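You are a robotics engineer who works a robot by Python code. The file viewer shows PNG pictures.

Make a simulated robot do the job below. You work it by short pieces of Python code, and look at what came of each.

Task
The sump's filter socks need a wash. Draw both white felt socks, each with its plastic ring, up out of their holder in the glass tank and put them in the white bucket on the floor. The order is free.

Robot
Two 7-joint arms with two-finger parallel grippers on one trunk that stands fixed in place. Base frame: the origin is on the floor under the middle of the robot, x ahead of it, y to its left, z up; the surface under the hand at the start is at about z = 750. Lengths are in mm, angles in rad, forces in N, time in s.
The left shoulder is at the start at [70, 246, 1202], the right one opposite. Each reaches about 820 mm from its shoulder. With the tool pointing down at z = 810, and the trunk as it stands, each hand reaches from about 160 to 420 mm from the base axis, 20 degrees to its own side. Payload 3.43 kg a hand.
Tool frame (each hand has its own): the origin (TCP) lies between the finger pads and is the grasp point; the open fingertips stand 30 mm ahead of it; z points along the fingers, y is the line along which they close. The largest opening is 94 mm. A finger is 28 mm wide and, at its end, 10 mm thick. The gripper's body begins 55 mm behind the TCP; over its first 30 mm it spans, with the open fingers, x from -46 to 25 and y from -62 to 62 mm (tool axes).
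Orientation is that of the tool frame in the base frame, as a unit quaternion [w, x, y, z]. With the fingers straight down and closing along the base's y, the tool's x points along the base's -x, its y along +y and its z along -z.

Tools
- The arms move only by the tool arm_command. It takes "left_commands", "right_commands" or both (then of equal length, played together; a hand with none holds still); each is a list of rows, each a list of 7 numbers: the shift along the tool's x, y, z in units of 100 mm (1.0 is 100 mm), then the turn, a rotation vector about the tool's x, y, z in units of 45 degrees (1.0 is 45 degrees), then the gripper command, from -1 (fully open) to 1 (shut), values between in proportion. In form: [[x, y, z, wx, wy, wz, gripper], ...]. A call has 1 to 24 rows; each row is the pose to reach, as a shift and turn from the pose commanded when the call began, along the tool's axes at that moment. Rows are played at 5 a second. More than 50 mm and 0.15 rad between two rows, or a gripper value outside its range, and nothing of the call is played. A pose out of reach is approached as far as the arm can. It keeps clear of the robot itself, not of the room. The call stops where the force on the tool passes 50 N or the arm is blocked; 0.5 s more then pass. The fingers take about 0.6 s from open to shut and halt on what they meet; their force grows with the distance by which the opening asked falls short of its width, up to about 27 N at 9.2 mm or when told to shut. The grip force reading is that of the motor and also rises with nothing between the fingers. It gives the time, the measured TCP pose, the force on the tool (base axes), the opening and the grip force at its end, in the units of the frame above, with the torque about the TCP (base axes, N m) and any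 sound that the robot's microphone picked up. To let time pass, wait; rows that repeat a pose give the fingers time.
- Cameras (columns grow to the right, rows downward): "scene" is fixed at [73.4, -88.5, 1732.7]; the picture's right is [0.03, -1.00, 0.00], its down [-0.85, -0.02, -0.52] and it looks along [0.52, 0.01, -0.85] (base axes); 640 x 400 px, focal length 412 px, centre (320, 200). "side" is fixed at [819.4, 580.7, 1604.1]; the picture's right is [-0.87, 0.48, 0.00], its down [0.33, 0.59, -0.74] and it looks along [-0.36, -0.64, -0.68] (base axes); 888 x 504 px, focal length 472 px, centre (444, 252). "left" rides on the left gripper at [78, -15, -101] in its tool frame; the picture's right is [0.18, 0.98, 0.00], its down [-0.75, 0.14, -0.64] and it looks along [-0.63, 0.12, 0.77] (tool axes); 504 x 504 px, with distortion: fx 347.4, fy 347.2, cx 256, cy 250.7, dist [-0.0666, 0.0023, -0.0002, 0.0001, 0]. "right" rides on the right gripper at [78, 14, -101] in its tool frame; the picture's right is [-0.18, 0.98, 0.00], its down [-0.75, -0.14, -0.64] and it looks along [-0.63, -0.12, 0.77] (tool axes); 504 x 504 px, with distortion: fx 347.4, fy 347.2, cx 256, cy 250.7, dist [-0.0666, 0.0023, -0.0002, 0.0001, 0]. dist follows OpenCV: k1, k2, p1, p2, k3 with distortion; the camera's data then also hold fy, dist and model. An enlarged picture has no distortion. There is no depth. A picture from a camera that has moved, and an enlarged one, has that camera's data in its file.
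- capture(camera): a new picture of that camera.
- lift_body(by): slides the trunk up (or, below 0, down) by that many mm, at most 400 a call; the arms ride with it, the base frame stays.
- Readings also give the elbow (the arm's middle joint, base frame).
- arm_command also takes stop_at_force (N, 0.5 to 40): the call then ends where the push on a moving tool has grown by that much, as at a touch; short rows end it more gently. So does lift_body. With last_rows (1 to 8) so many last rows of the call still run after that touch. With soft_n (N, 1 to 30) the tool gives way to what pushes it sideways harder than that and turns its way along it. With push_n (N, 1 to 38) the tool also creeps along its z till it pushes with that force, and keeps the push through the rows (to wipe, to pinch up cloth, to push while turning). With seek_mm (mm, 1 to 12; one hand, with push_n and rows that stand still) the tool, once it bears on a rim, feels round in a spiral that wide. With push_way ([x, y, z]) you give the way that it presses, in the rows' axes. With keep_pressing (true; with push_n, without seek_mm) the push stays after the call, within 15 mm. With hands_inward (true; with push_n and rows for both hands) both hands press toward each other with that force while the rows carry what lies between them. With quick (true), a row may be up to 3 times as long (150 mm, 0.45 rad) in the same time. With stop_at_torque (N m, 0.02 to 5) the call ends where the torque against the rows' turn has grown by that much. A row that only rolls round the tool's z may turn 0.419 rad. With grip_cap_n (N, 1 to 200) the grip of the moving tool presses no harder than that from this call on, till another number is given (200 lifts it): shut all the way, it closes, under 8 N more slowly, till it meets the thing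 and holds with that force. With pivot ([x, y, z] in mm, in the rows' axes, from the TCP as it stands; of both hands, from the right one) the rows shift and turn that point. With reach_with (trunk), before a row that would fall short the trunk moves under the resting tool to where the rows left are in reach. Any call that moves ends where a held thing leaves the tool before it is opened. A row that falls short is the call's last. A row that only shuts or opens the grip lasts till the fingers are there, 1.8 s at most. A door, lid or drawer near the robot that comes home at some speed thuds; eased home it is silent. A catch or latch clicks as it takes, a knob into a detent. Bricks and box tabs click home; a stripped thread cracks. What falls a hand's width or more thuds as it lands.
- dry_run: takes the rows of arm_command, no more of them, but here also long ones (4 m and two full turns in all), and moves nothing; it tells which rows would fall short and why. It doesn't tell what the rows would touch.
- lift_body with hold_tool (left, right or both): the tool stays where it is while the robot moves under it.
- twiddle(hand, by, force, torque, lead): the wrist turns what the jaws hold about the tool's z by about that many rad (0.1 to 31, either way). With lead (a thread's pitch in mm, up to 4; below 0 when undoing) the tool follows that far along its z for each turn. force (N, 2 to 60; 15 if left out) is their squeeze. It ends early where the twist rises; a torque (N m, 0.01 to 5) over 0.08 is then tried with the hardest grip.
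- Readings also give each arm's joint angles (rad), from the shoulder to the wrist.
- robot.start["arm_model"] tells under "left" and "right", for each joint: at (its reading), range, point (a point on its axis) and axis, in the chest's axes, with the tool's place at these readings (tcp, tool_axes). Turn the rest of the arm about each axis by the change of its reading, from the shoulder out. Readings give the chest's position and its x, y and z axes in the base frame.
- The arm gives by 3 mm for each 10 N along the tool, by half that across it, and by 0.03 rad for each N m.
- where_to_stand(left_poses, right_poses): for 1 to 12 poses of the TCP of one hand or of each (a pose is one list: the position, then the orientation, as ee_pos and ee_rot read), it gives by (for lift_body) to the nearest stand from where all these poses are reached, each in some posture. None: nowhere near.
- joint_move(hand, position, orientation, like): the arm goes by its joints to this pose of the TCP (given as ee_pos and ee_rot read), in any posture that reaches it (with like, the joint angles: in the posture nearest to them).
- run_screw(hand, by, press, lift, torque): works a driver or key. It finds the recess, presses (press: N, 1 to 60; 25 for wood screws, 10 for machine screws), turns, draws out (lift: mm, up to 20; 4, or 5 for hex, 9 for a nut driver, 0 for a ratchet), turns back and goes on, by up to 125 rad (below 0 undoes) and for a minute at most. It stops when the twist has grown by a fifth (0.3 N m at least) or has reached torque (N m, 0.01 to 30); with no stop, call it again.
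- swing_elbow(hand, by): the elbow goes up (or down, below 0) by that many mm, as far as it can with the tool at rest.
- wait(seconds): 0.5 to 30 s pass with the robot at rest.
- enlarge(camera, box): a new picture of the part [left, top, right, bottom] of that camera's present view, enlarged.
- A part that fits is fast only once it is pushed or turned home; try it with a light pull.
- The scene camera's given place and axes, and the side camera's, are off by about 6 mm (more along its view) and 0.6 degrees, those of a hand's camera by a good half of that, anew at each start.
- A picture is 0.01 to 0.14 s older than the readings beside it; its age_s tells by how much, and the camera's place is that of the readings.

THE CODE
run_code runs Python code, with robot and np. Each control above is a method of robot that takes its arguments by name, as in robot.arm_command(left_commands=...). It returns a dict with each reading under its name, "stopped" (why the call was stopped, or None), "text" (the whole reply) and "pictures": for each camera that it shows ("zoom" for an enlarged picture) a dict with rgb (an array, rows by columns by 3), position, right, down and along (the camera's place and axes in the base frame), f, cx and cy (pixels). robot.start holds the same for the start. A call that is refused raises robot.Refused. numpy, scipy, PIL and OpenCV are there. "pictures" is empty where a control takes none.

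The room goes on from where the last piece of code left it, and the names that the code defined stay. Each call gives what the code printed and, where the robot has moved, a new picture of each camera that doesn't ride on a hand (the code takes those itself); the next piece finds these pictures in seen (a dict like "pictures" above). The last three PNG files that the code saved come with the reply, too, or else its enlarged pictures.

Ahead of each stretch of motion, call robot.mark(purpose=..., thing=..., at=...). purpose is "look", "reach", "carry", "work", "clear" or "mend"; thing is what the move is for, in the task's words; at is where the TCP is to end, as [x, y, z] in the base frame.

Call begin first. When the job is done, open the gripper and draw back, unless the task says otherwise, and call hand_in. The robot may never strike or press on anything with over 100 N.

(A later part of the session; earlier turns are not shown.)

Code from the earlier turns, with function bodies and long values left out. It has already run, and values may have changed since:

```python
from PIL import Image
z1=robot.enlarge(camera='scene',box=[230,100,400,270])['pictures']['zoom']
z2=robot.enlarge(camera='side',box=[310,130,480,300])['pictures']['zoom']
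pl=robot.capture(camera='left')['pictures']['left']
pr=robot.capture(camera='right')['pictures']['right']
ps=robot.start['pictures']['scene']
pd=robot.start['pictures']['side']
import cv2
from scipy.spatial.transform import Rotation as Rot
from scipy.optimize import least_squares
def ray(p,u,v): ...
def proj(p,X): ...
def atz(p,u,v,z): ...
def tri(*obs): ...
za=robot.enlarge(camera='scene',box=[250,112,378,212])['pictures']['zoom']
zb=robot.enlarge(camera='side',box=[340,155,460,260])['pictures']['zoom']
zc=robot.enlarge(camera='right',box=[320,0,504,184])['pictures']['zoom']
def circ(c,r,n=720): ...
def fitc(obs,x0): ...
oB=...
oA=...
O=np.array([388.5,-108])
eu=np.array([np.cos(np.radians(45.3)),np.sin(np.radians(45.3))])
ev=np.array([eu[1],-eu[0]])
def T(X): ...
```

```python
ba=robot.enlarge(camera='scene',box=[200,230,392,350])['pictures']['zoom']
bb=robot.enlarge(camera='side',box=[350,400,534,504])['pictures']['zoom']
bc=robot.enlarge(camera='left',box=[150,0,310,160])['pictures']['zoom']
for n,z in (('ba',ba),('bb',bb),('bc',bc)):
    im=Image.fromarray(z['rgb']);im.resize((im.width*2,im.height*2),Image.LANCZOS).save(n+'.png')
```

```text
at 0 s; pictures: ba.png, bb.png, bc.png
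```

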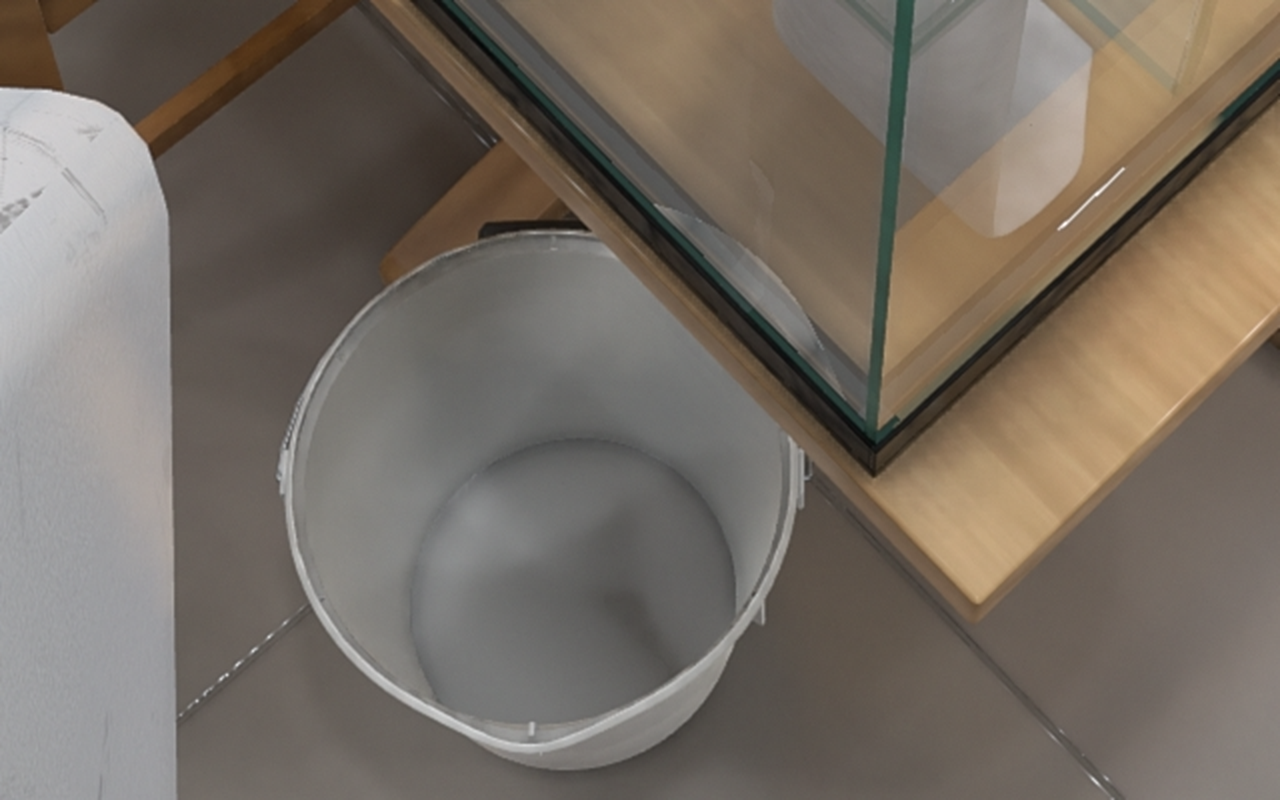

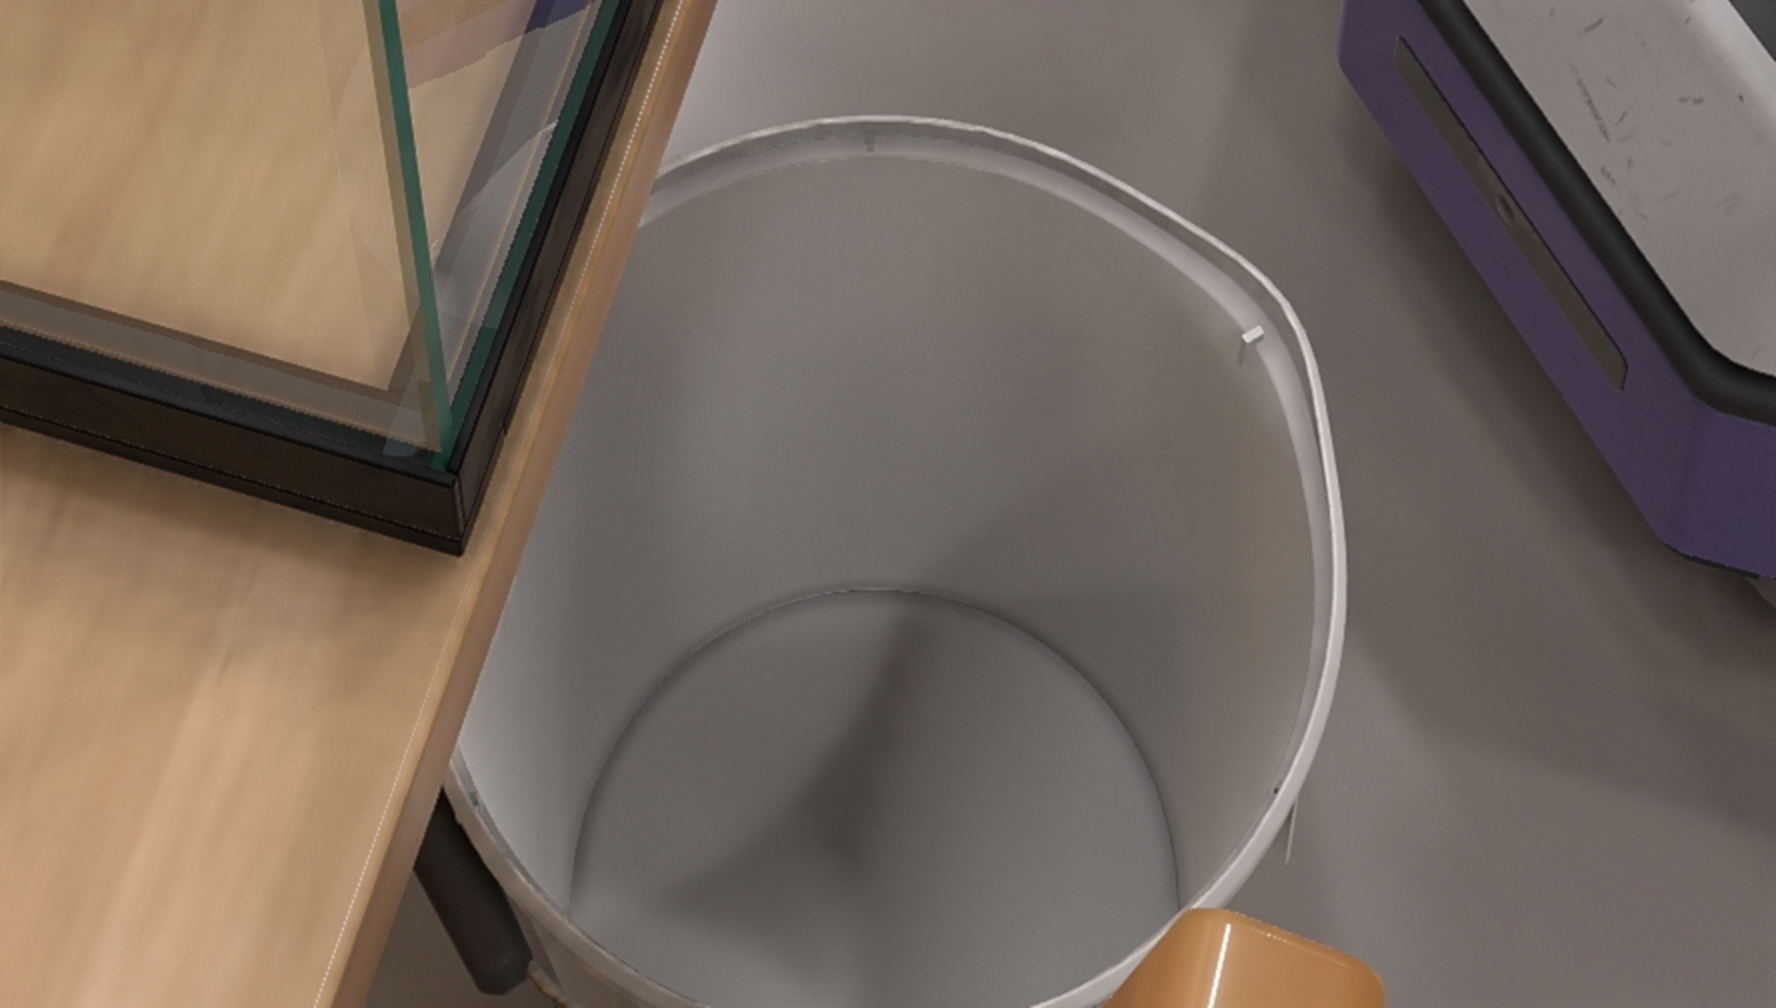

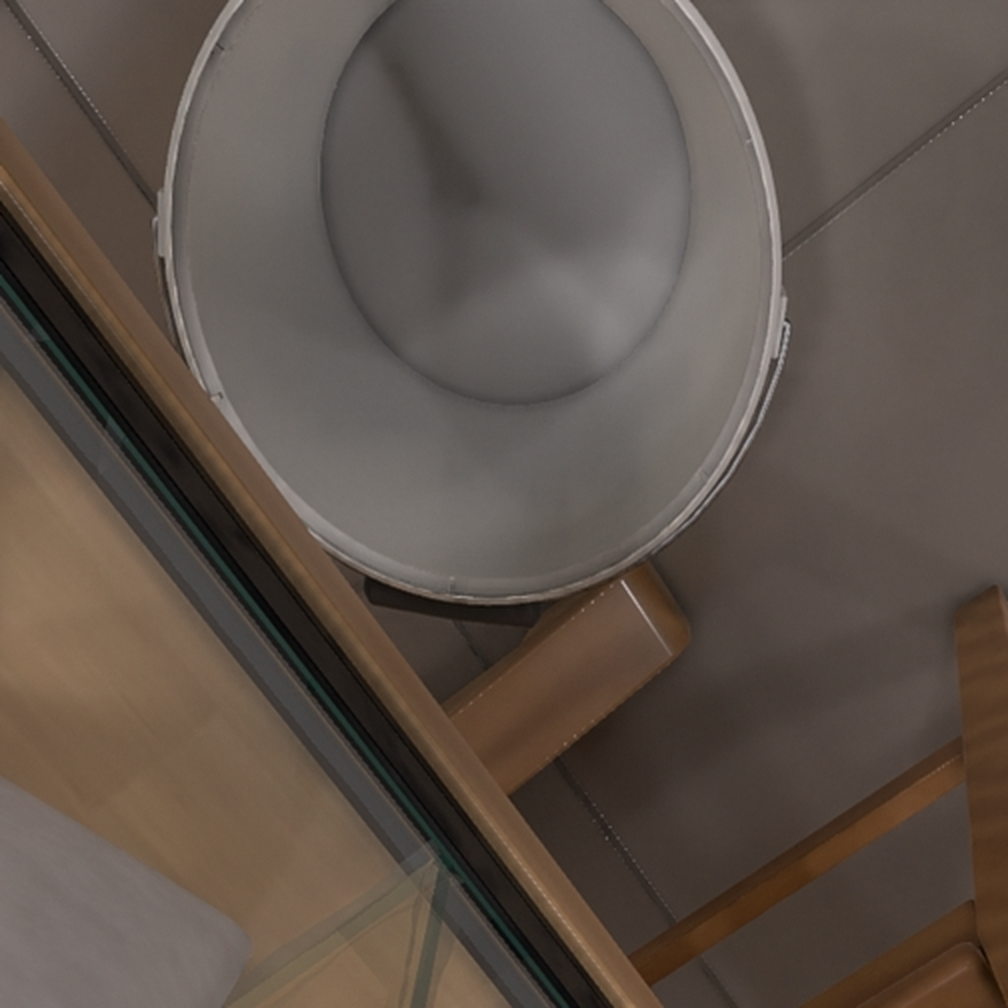

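```python
rim=fitc([(ba,[(550,233),(290,490),(315,595),(380,298),(795,490),(765,588),(320,370)],2),(bb,[(880,120),(680,162),(1020,145),(1325,700),(1230,885),(470,820),(600,960)],2),(bc,[(168,200),(775,240),(500,598),(700,25),(230,12),(690,510),(330,548)],2)],[530,57,260,140])
bot=fitc([(ba,[(575,439),(411,605),(736,595),(460,485),(690,485)],2),(bb,[(880,589),(571,890),(1180,890),(690,657),(1080,670)],2),(bc,[(321,170),(690,200),(520,404),(385,355),(640,340),(390,10)],2)],[530,57,10,100])
print(rim,T(rim[0][:3]));print(bot,T(bot[0][:3]))
c=tri((ba,977/2,603/2),(z2,662,406));print('table corner',c,T(c[0]))
print('table edge',[T(atz(bb,u/2,v/2,c[0][2])) for u,v in [(700,0),(345,1008)]],[T(atz(ba,u/2,v/2,c[0][2])) for u,v in [(375,0)]])
print('chair top',tri((ps,340/3,465/3),(bb,1230/2,925/2)),T(tri((ps,340/3,465/3),(bb,1230/2,925/2))[0]))
print('chair leg',T(atz(bc,980/2,595/2,0)),'foot',T(atz(bc,650/2,615/2,60)))
AM=robot.start['arm_model']
def fk(h,q,chest=np.array([0,-0.5,1203.6])):
    m=AM[h];R=np.eye(3);t=np.zeros(3);pts=[]
    for i in range(7):
        p=np.array(m['point'][i]);a=np.array(m['axis'][i]);a=a/np.linalg.norm(a)
        pts.append(R@p+t+chest)
        Ri=Rot.from_rotvec(a*(q[i]-m['at'][i])).as_matrix()
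        t=t+R@(p-Ri@p);R=R@Ri
    return R@np.array(m['tcp'])+t+chest,R@np.array(m['tool_axes']).T,np.array(pts)
def ik(h,P,R,q0,cz):
    m=AM[h];lo,hi=np.array(m['range']).T
    def res(q):
        p,r,_=fk(h,q,np.array([0,-.5,cz]));return np.r_[p-P,300*Rot.from_matrix(r@R.T).as_rotvec(),1.0*(q-q0)]
    s=least_squares(res,np.clip(q0,lo+.021,hi-.021),bounds=(lo+.02,hi-.02));return s.x,np.linalg.norm(s.fun[:6])
U=np.r_[eu,0];V=np.r_[ev,0];Z=np.array([0,0,1.])
def B(u,v,z):return np.r_[O+u*eu+v*ev,z]
def RT(tilt=0,yaw=0):
    # y along u; positive tilt: fingers point towards +v
    t=np.radians(tilt);z=-Z*np.cos(t)+V*np.sin(t);y=U;x=np.cross(y,z)
    return Rot.from_rotvec(Z*np.radians(yaw)).as_matrix()@np.c_[x,y,z]
print(RT())
q=np.array(robot.start['left_joint angles'])
for (u,v,z,t,cz) in [(170,81,1240,0,1203),(170,81,1118,0,1203),(170,81,1176,0,1261),(170,81,1250,0,1261),(170,81,1290,0,1261),(170,81,1320,0,1261),(170,60,1330,5,1261),(170,35,1400,9,1261),(170,0,1470,13,1261),(170,-20,1510,15,1261),(170,-100,1510,8,1261),(170,-130,1480,0,1261)]:
    q,e=ik('left',B(u,v,z),RT(t),q,cz);print(u,v,z,t,q,round(e,1))
```

```text
(array([537.55 ,  58.31 , 271.825, 136.415]), array([  3.6,   4.8,   2.2,   6.3,  -4.1,  -4.9,   7. ,  -2.2,  -0.3,  -3.8,  -2.1,  -0.4,   3.6,   2.6,   7.9,  -6.6,  -9.8,   0.3,   9.9, -10.6,  -3.5])) [223.1 -11.  271.8]
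(array([537.867,  56.423,  19.46 ,  99.651]), array([  4.4,   8.8,  -6.5,  11.1,  -2.9,  -4.7,   3.6,  -1.3,  -1.9,  -4.5,   7. ,  -4.9,  -9.2,   2.1, -11. ,   9.9])) [221.9  -9.5  19.5]
table corner (array([ 342.957, -145.411,  753.742]), [1.6, 1.6]) [-58.6  -6.1 753.7]
table edge [array([331.3,  -4.3, 753.7]), array([532.8,  -3.3, 753.7])] [array([275.8,  -9.5, 753.7])]
chair top (array([662.173, 404.118, 965.175]), [9.5, 9.5]) [ 556.5 -165.7  965.2]
chair leg [ 541.2 -123.1    0. ] foot [422.2  40.9  60. ]
[[-0.711  0.703  0.   ]
 [ 0.703  0.711  0.   ]
 [ 0.     0.    -1.   ]]
170 81 1240 0 [ 2.175 -0.252  0.999  0.536  0.093 -2.189  0.686] 0.0
170 81 1118 0 [ 2.114 -0.127  0.938  0.937 -0.197 -1.709  0.556] 0.0
170 81 1176 0 [ 2.114 -0.127  0.938  0.937 -0.197 -1.709  0.556] 0.0
170 81 1250 0 [ 2.171 -0.171  0.983  0.761 -0.047 -1.957  0.62 ] 0.0
170 81 1290 0 [ 2.175 -0.231  1.006  0.586  0.057 -2.145  0.675] 0.0
170 81 1320 0 [ 2.126 -0.346  1.041  0.296  0.172 -2.403  0.762] 0.0
170 60 1330 5 [ 2.295 -0.076  1.086  0.813 -0.028 -2.03   0.677] 0.0
170 35 1400 9 [ 2.403 -0.024  1.125  0.797  0.055 -2.125  0.718] 0.0
170 0 1470 13 [ 2.509  0.024  1.155  0.753  0.164 -2.255  0.775] 0.0
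170 -20 1510 15 [ 2.552  0.014  1.165  0.653  0.266 -2.387  0.833] 0.0
170 -100 1510 8 [ 2.71   0.225  1.099  0.994  0.427 -2.494  0.96 ] 0.0
170 -130 1480 0 [ 2.76   0.284  1.027  1.167  0.522 -2.562  1.024] 0.0
at 0 s; pictures: none, as the robot has not moved
```

```python
from scipy.interpolate import PchipInterpolator, CubicSpline
from scipy.spatial.transform import Slerp
def q2R(q):return Rot.from_quat([q[1],q[2],q[3],q[0]]).as_matrix()
def R2q(R):x,y,z,w=Rot.from_matrix(R).as_quat();return [w,x,y,z]
st=dict(robot.start)
def pose(h):return np.array(st[h+'_ee_pos'],float),q2R(st[h+'_ee_rot'])
def G(w):return float(np.clip(1-w/47.,-1,1))
def rows(h,poses,gs,base=None):
    P0,R0=base or pose(h)
    if np.isscalar(gs):gs=[gs]*len(poses)
    return [[*map(float,R0.T@(P-P0)/100),*map(float,Rot.from_matrix(R0.T@R).as_rotvec()/(np.pi/4)),float(g)] for (P,R),g in zip(poses,gs)]
def path(h,wps,n,ease=0.6):
    P0,R0=pose(h);Ps=np.array([P0]+[w[0] for w in wps]);Rs=[R0]+[w[1] for w in wps]
    d=np.r_[0,np.cumsum(np.linalg.norm(np.diff(Ps,axis=0),axis=1)+1e-3)];d/=d[-1]
    f=PchipInterpolator(d,Ps);rv=PchipInterpolator(d,np.array([Rot.from_matrix(R0.T@R).as_rotvec() for R in Rs]))
    t=np.arange(1,n+1)/n;s=(1-ease)*t+ease*(3*t*t-2*t**3)
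    return [(f(x),R0@Rot.from_rotvec(rv(x)).as_matrix()) for x in s]
def show(r):
    st.update({k:v for k,v in r.items() if k!='pictures'})
    print(r['text']);print('stopped',r['stopped'],'left in tank frame',T(pose('left')[0]))
def save(p,n,s=2):
    im=Image.fromarray(p['rgb']);im.resize((im.width*s,im.height*s),Image.LANCZOS).save(n+'.png')
n=10
Lp=path('left',[(B(183,-20,1252),RT(0,22)),(B(169,81,1240),RT())],n)
Rp=path('right',[(np.array([370,-380,1290.]),pose('right')[1])],n)
Lr=rows('left',Lp,np.linspace(-1,G(18),n+1)[1:]);Rr=rows('right',Rp,-1)
print(robot.dry_run(left_commands=Lr,right_commands=Rr)['text'])
print(robot.where_to_stand(left_poses=[[*B(200,-30,320),*R2q(RT())],[*B(200,-100,600),*R2q(RT())],[*B(200,-30,240),*R2q(RT())]])['text'])
```

```text
every row is in reach
by: -600.0
at 0 s; pictures: scene, side
```

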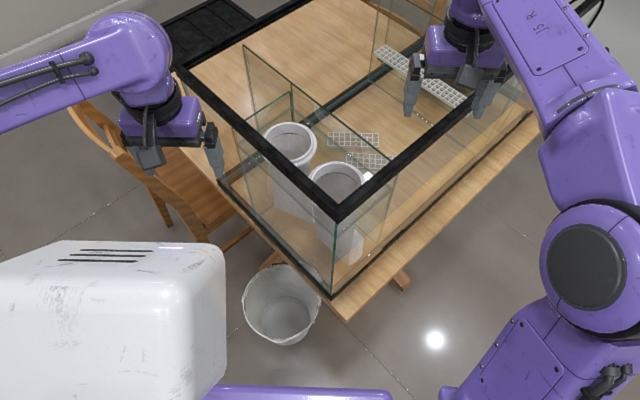

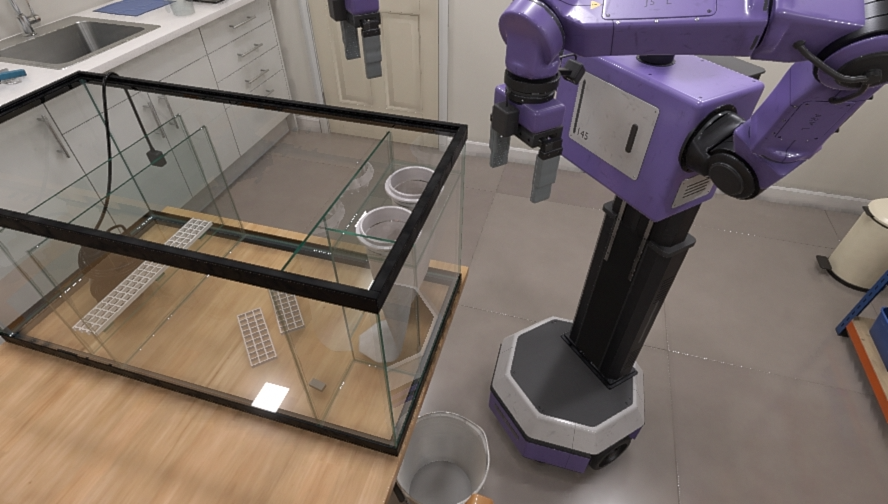

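```python
Rp=path('right',[(np.array([350,-385,1290.]),pose('right')[1])],n);Rr=rows('right',Rp,-1)
print(robot.dry_run(left_commands=Lr,right_commands=Rr)['text'])
robot.mark(purpose='reach',thing='far filter sock, by its plastic ring',at=[float(x) for x in B(169,81,1118)])
show(robot.arm_command(left_commands=Lr,right_commands=Rr))
h1=robot.capture(camera='left')['pictures']['left'];save(h1,'h1',3)
```

```text
right hand would fall short: row 9, 10 (row 9: joint 1, 6 at its end (1 is at the shoulder); short by 5.0 mm and 0.0 rad; another posture of the arm reaches the last pose; with reach_with the robot looks for a place from which the rows are in reach)
time_s: 2.5
left_ee_pos: [558.6, -35.2, 1241.8]
left_ee_rot: [0.002, 0.358, 0.934, 0.002]
left_force: [-0.4, -0.2, -0.4]
left_wrist_torque: [0.0, 0.03, -0.01]
left_width: 25.1
left_grasp_force: 0.0
left_joint angles: [2.217, -0.176, 1.037, 0.677, 0.037, -2.133, 0.744]
left_elbow: [302.3, 171.3, 1357.4]
right_ee_pos: [364.3, -376.9, 1289.6]
right_ee_rot: [0.002, -0.001, 1.0, 0.0]
right_force: [0.6, 0.7, 0.3]
right_wrist_torque: [0.02, 0.02, -0.01]
right_width: 94.2
right_grasp_force: 0.0
right_joint angles: [2.96, 1.251, 0.846, 1.85, 0.82, 2.859, 2.429]
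right_elbow: [109.0, -512.1, 1307.4]
right hand out of reach, approached as far as the arm can: row 9 (row 9: joint 1, 6 at its end (1 is at the shoulder); short by 5.0 mm and 0.0 rad)
left joints allow a turn about the tool's z of: [4.363, -2.094]
right joints allow a turn about the tool's z of: [0.524, -5.411]
trunk travel left (down, up): [-782.0, 58.0]
chest position: [-0.1, -0.5, 1203.1]
chest axes: [[1.0, 0.0, -0.0001], [0.0, 1.0, 0.0], [0.0001, 0.0, 1.0]]
stopped None left in tank frame [ 171.4   69.7 1241.8]
at 2 s; pictures: scene, side, h1.png
```

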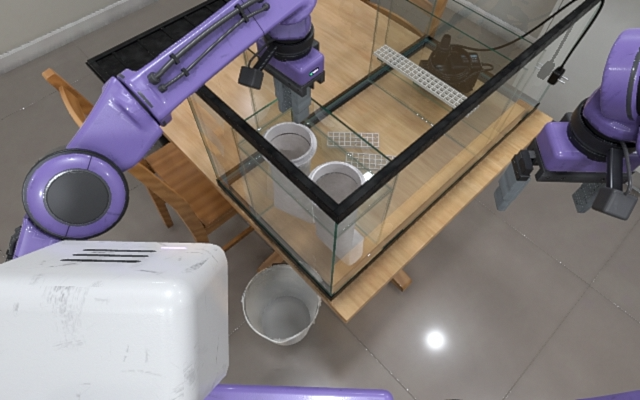

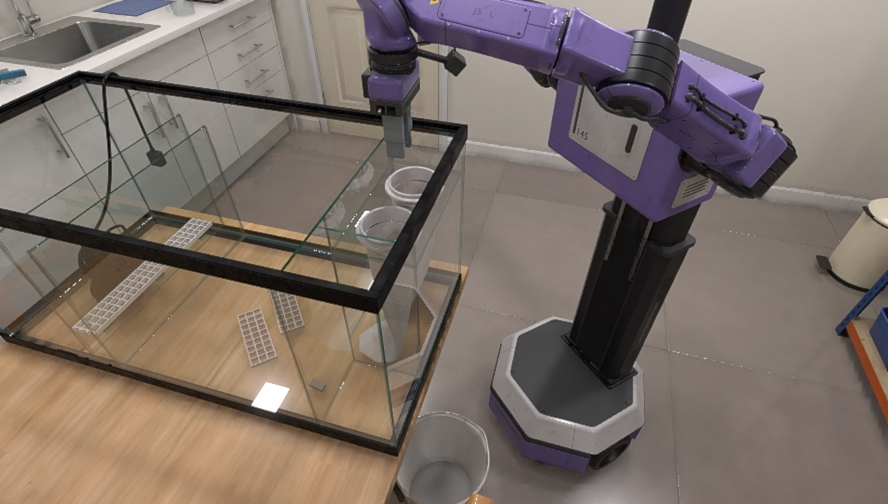

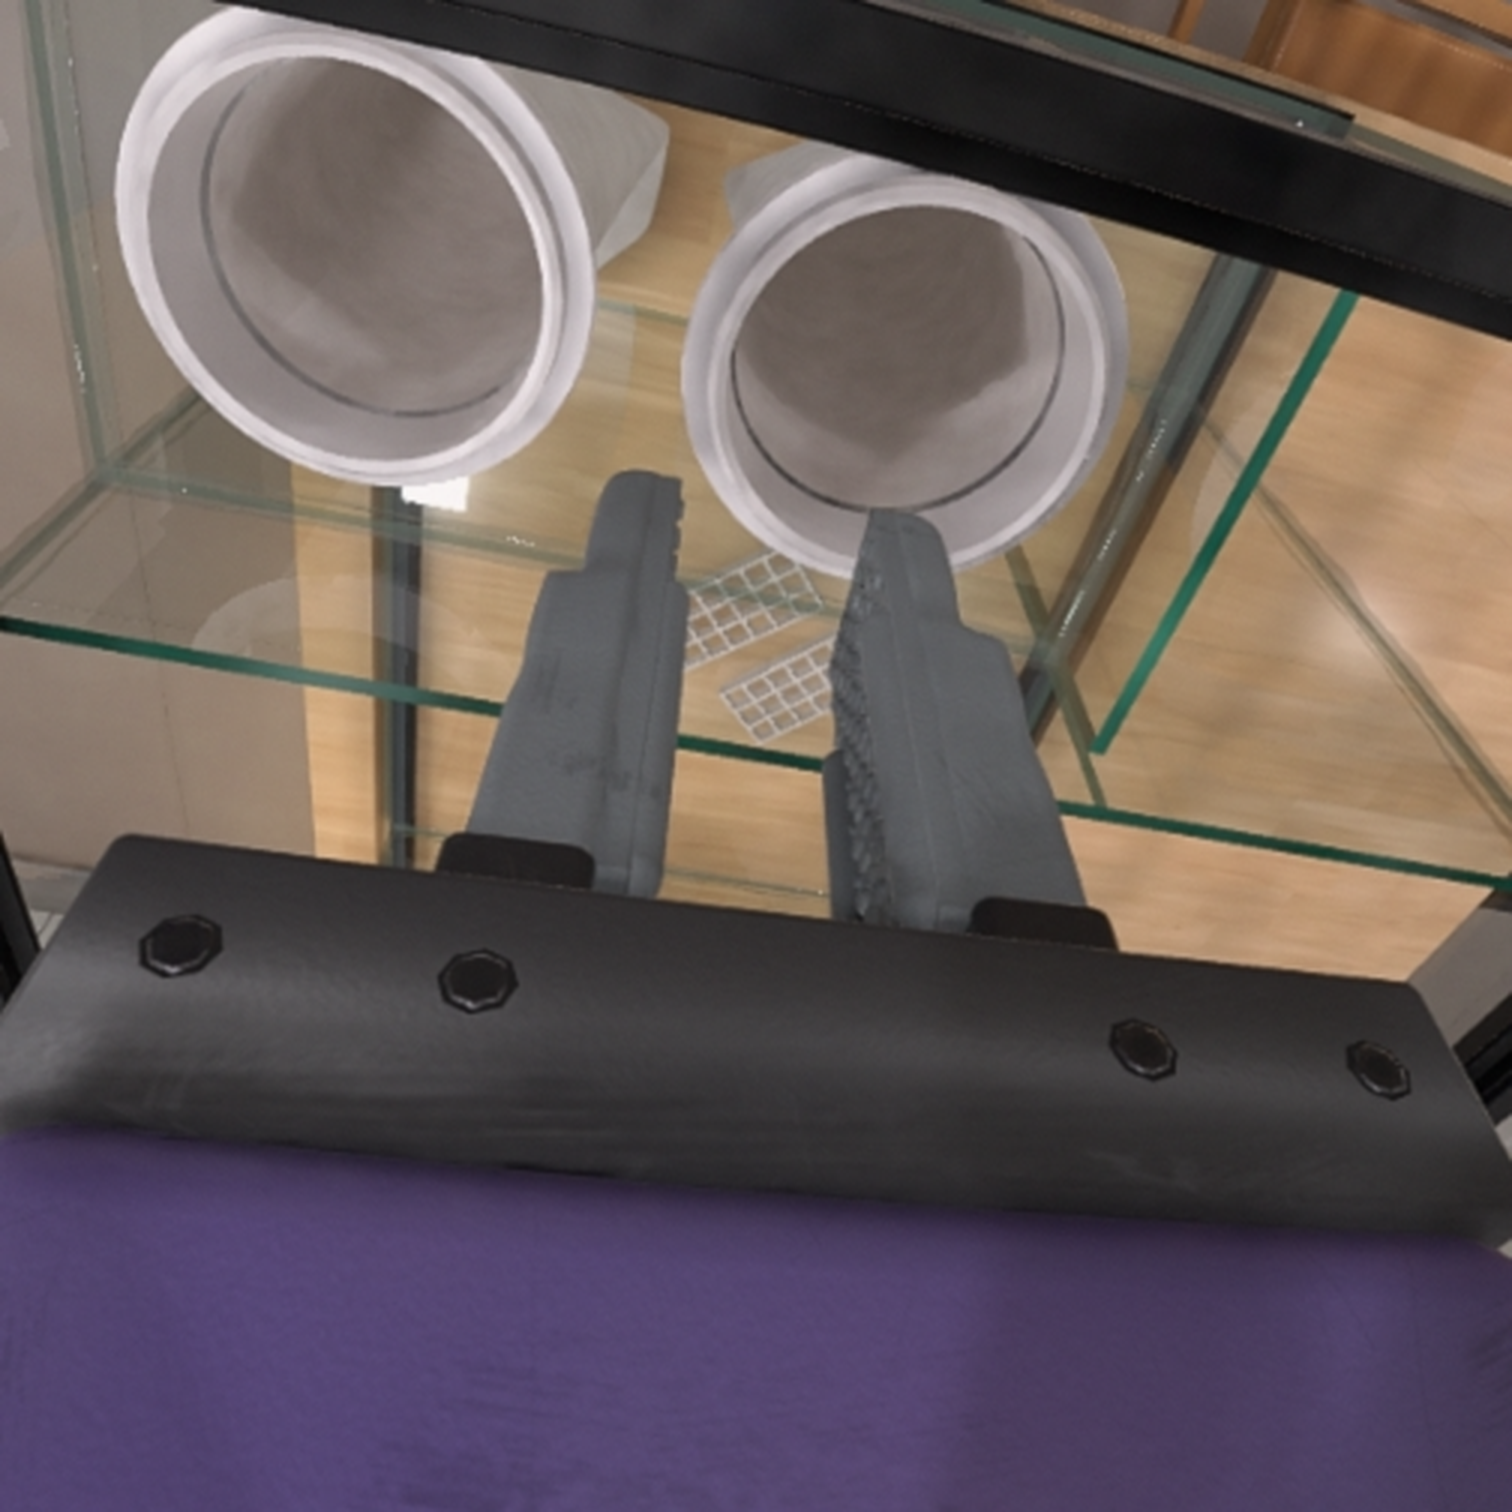

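```python
from scipy.ndimage import map_coordinates,gaussian_filter
e1=robot.enlarge(camera='left',box=[200,30,400,230])['pictures']['zoom']
e1a=robot.enlarge(camera='left',box=[20,0,220,200])['pictures']['zoom']
def edgefit(p,c,z,r0=45.5,w=4,sign=1,ang=None):
    g=gaussian_filter(p['rgb'].astype(float).mean(2),0.8);c=np.array(c[:2],float)
    for it in range(3):
        P=[]
        for a in (ang if ang is not None else np.linspace(0,2*np.pi,90,endpoint=False)):
            rr=np.linspace(r0-w,r0+w,81);X=np.c_[c[0]+rr*np.cos(a),c[1]+rr*np.sin(a),np.full(81,z)]
            uv=proj(p,X)-0.5
            if uv.min()<1 or uv[:,0].max()>g.shape[1]-2 or uv[:,1].max()>g.shape[0]-2:continue
            d=sign*np.gradient(map_coordinates(g,[uv[:,1],uv[:,0]],order=3,prefilter=False));P.append(X[d.argmax(),:2])
        P=np.array(P);r=least_squares(lambda x:np.hypot(*(P-x[:2]).T)-x[2],[*c,r0],loss='cauchy',f_scale=.3);c=r.x[:2];r0=r.x[2];w=max(1.5,w*.6)
    return r.x,round(float(np.median(abs(r.fun))),2),len(P)
def man(p,pts,s,z):
    P=np.array([atz(p,u/s,v/s,z) for u,v in pts]);return least_squares(lambda x:np.hypot(*(P[:,:2]-x[:2]).T)-x[2],[*P[:,:2].mean(0),47]).x
b=man(h1,[(920,205),(1092,380),(722,400),(780,530),(1020,525),(790,255)],3,1095);a=man(h1,[(310,57),(148,210),(380,462),(543,300),(470,140),(210,370)],3,1095)
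fb=edgefit(e1,b,1095,b[2],2);fa=edgefit(e1a,a,1095,a[2],2);print(b,fb,T(np.r_[fb[0][:2],1095]));print(a,fa,T(np.r_[fa[0][:2],1095]))
P,R=pose('left');w=st['left_width']
im=cv2.resize(e1['rgb'],None,fx=2,fy=2,interpolation=cv2.INTER_CUBIC)
for sx in(-14,-8,8,14):
    for sy in(-w/2,w/2):
        u,v=proj(e1,P+R@np.array([sx,sy,30]))[0]*2;cv2.circle(im,(int(u),int(v)),3,(255,0,0),-1)
for u,v in proj(e1,circ([*fb[0][:2],1095],fb[0][2],60))*2:cv2.circle(im,(int(u),int(v)),1,(0,255,0),-1)
Image.fromarray(im).save('e1.png')
s1=robot.enlarge(camera='side',box=[340,30,500,200])['pictures']['zoom'];save(s1,'s1')
s2=robot.enlarge(camera='scene',box=[220,50,380,170])['pictures']['zoom'];save(s2,'s2')
```

```text
[592.026 -16.773  45.239] (array([591.333, -15.836,  44.428]), 0.04, 90) [ 208.2   79.3 1095. ]
[ 498.223 -111.156   44.186] (array([ 497.979, -110.97 ,   44.576]), 0.04, 90) [  74.9   79.9 1095. ]
at 2 s; pictures: e1.png, s1.png, s2.png
```

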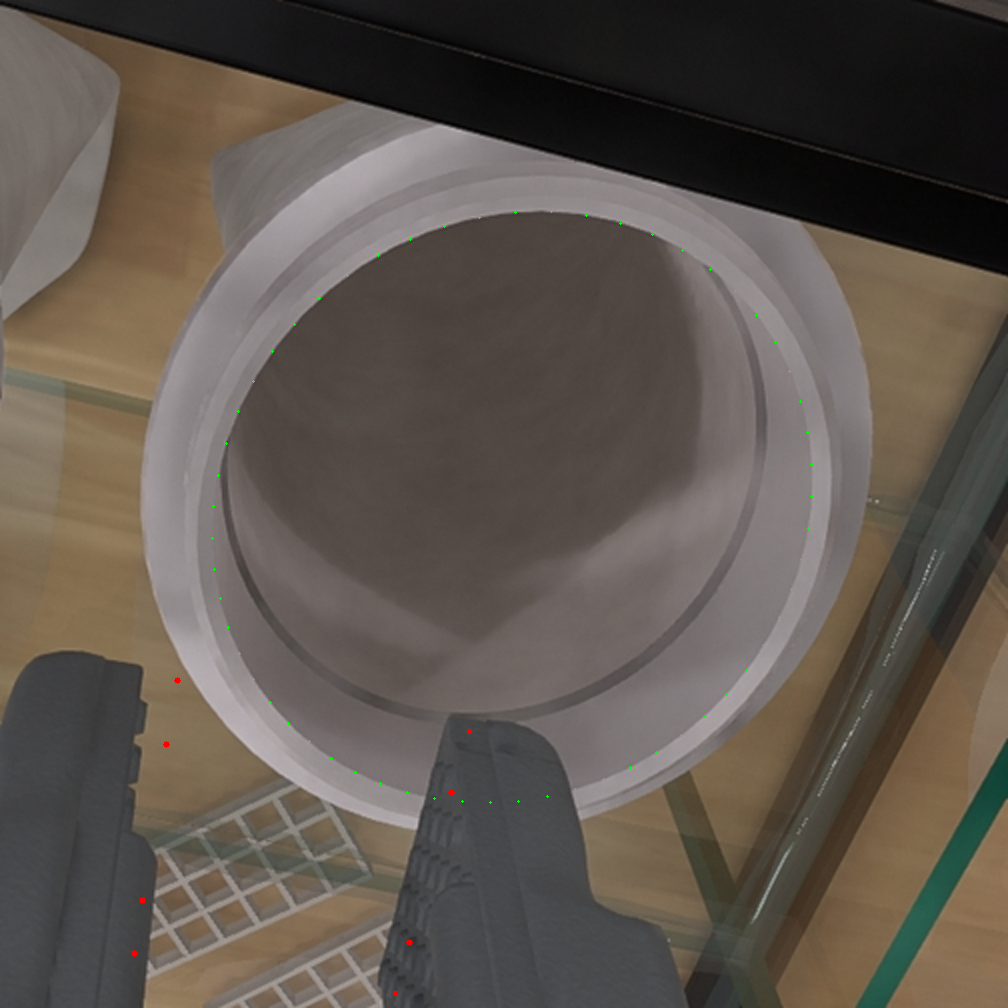

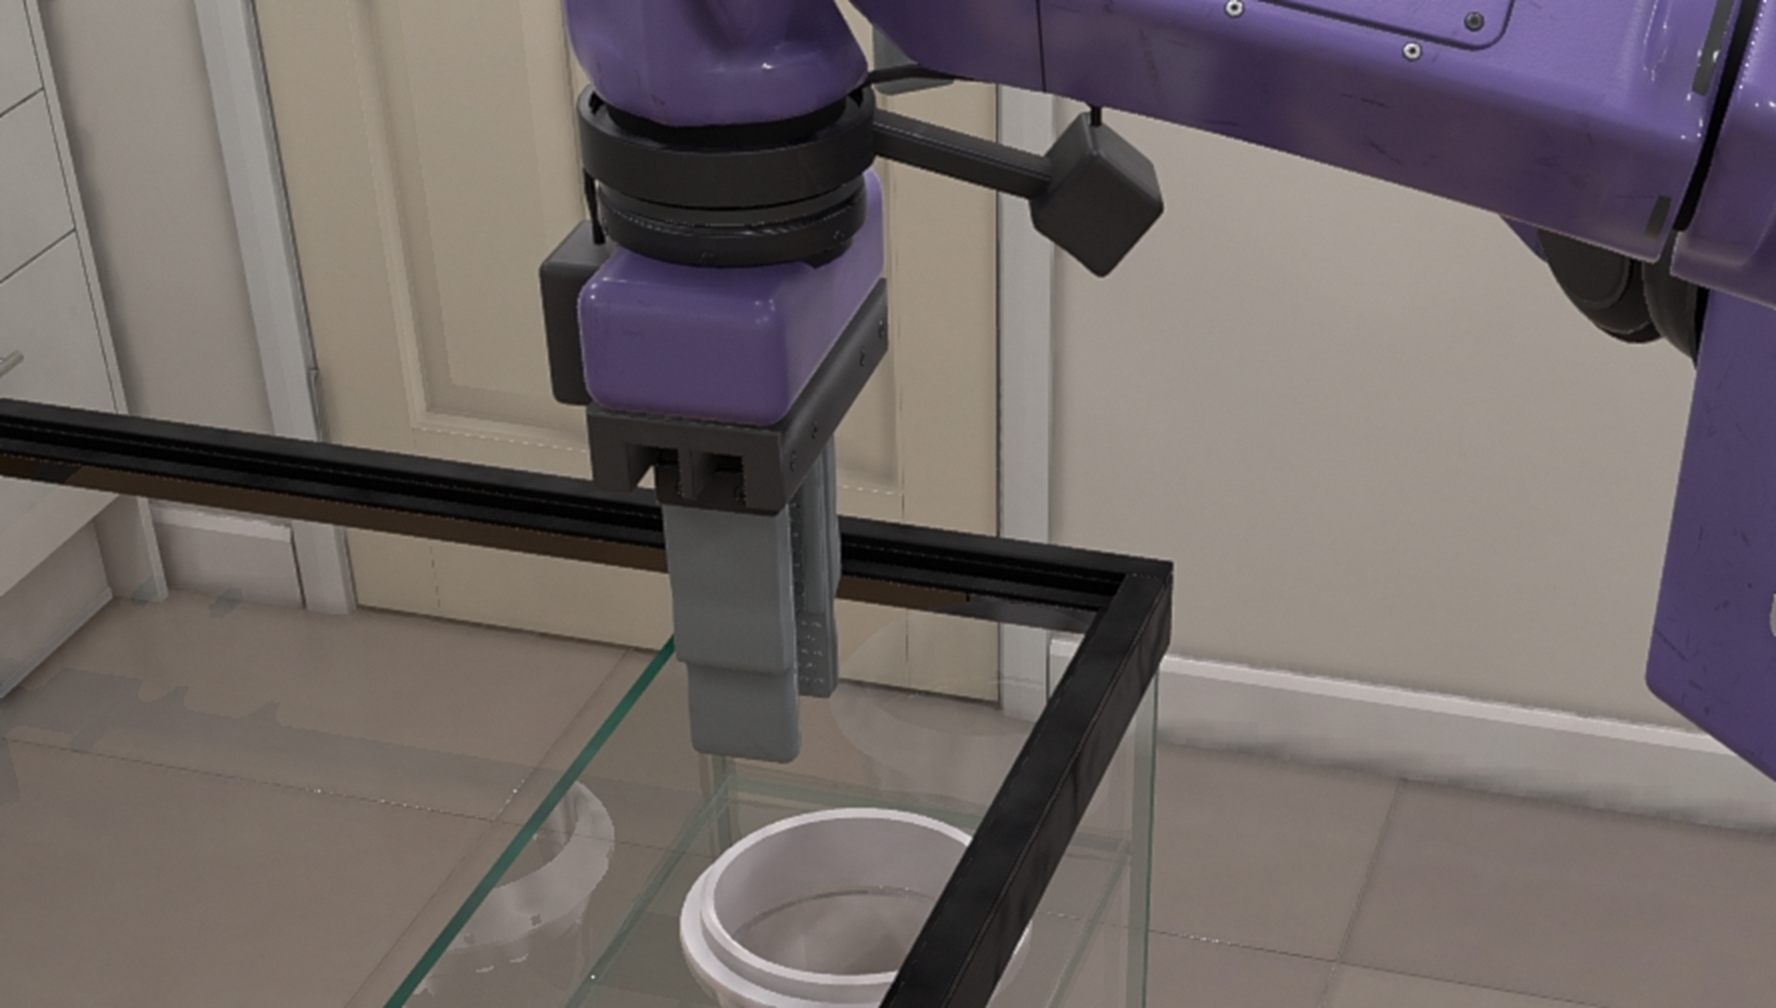

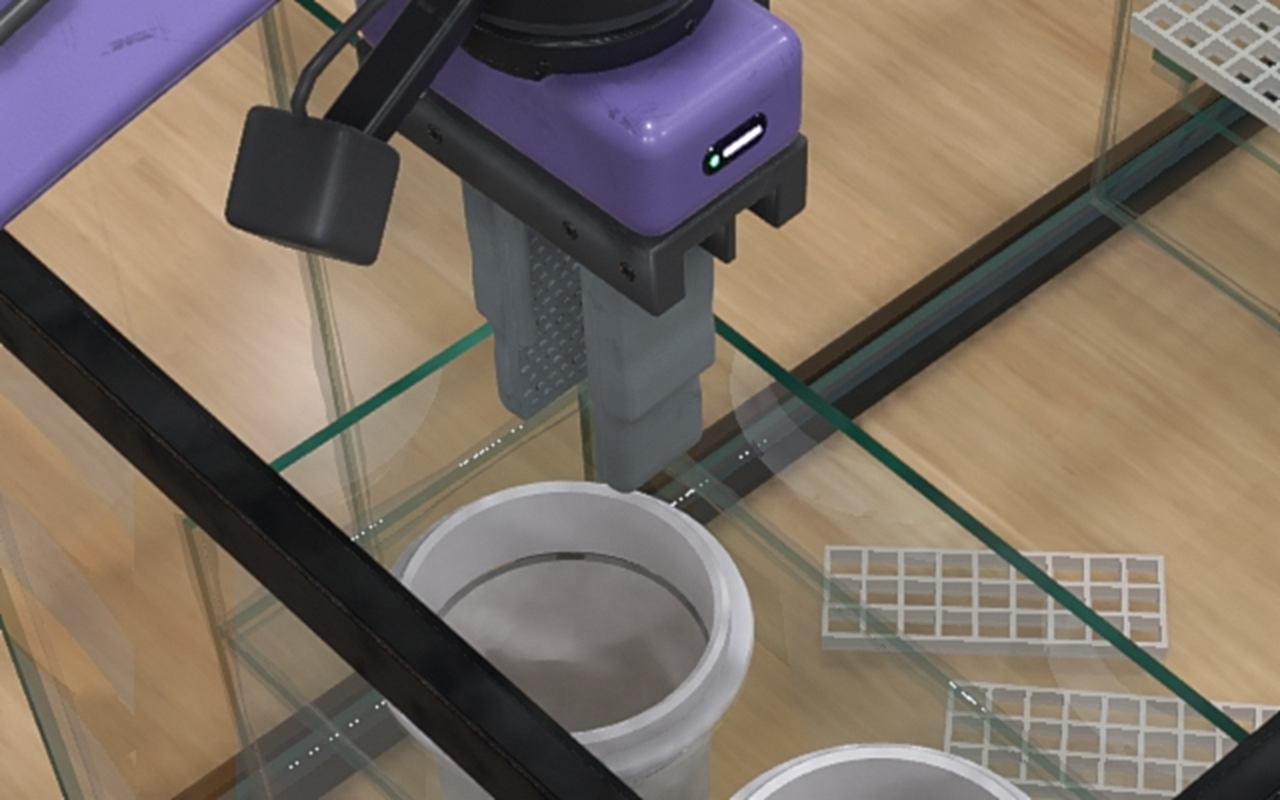

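```python
P,R=pose('left')
for a_,b_ in [((627,272),(881,329)),((570,230),(862,357)),((435,133),(815,430))]:
    X,e=tri((s2,a_[0]/2,a_[1]/2),(s1,b_[0]/2,b_[1]/2));print(R.T@(X-P),e)
for u,v in [(180,945),(478,980),(1143,1049),(1378,1069)]:
    o,d=ray(h1,u/3,v/3);o=R.T@(o-P);d=R.T@d;print(o+d*(25-o[0])/d[0])
X,e=tri((s2,612/2,488/2),(s1,828/2,697/2));print('tip',R.T@(X-P),e)
X,e=tri((s2,228/2,222/2),(s1,1102/2,277/2));print('cam low',R.T@(X-P),e)
print(R.T@(h1['position']-P))
```

```text
[ 24.458 -34.362 -65.977] [1.2, 1.2]
[ 24.313 -16.517 -66.235] [1.3, 1.3]
[ 24.463  26.741 -66.776] [1.6, 1.6]
[ 25.    -40.133 -61.905]
[ 25.    -22.978 -61.693]
[ 25.     18.878 -61.314]
[ 25.     36.216 -61.1  ]
tip [ 12.871 -12.075  28.815] [0.6, 0.6]
cam low [  91.867    8.057 -100.932] [1.1, 1.1]
[ 76.587 -15.14  -99.756]
at 2 s; pictures: none, as the robot has not moved
```

```python
Lp=path('left',[(B(167,79,1195),RT()),(B(165.5,81,1137),RT())],7)
show(robot.arm_command(left_commands=rows('left',Lp,G(15))))
h2=robot.capture(camera='left')['pictures']['left'];save(h2,'h2',3)
s1=robot.enlarge(camera='side',box=[340,100,500,260])['pictures']['zoom'];save(s1,'s1')
s2=robot.enlarge(camera='scene',box=[230,100,380,200])['pictures']['zoom'];save(s2,'s2')
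```

```text
time_s: 4.4
left_ee_pos: [561.4, -47.5, 1136.7]
left_ee_rot: [-0.002, 0.381, 0.925, 0.0]
left_force: [-0.8, -0.6, 0.4]
left_wrist_torque: [0.0, -0.02, -0.03]
left_width: 15.0
left_grasp_force: 0.0
left_joint angles: [2.124, -0.119, 0.997, 0.923, -0.197, -1.782, 0.606]
left_elbow: [324.5, 186.4, 1338.6]
right_ee_pos: [364.4, -377.0, 1289.4]
right_ee_rot: [0.001, -0.001, 1.0, 0.0]
right_force: [-0.5, -0.1, -0.6]
right_wrist_torque: [-0.01, 0.01, -0.01]
right_width: 94.2
right_grasp_force: 0.1
right_joint angles: [2.96, 1.251, 0.845, 1.848, 0.82, 2.859, 2.429]
right_elbow: [110.0, -513.5, 1310.7]
left joints allow a turn about the tool's z of: [4.363, -2.269]
trunk travel left (down, up): [-782.0, 58.0]
chest position: [-0.1, -0.7, 1203.1]
chest axes: [[1.0, 0.0, -0.0001], [0.0, 1.0, 0.0002], [0.0001, -0.0002, 1.0]]
stopped None left in tank frame [ 164.6   80.3 1136.7]
at 4 s; pictures: scene, side, h2.png, s1.png, s2.png
```

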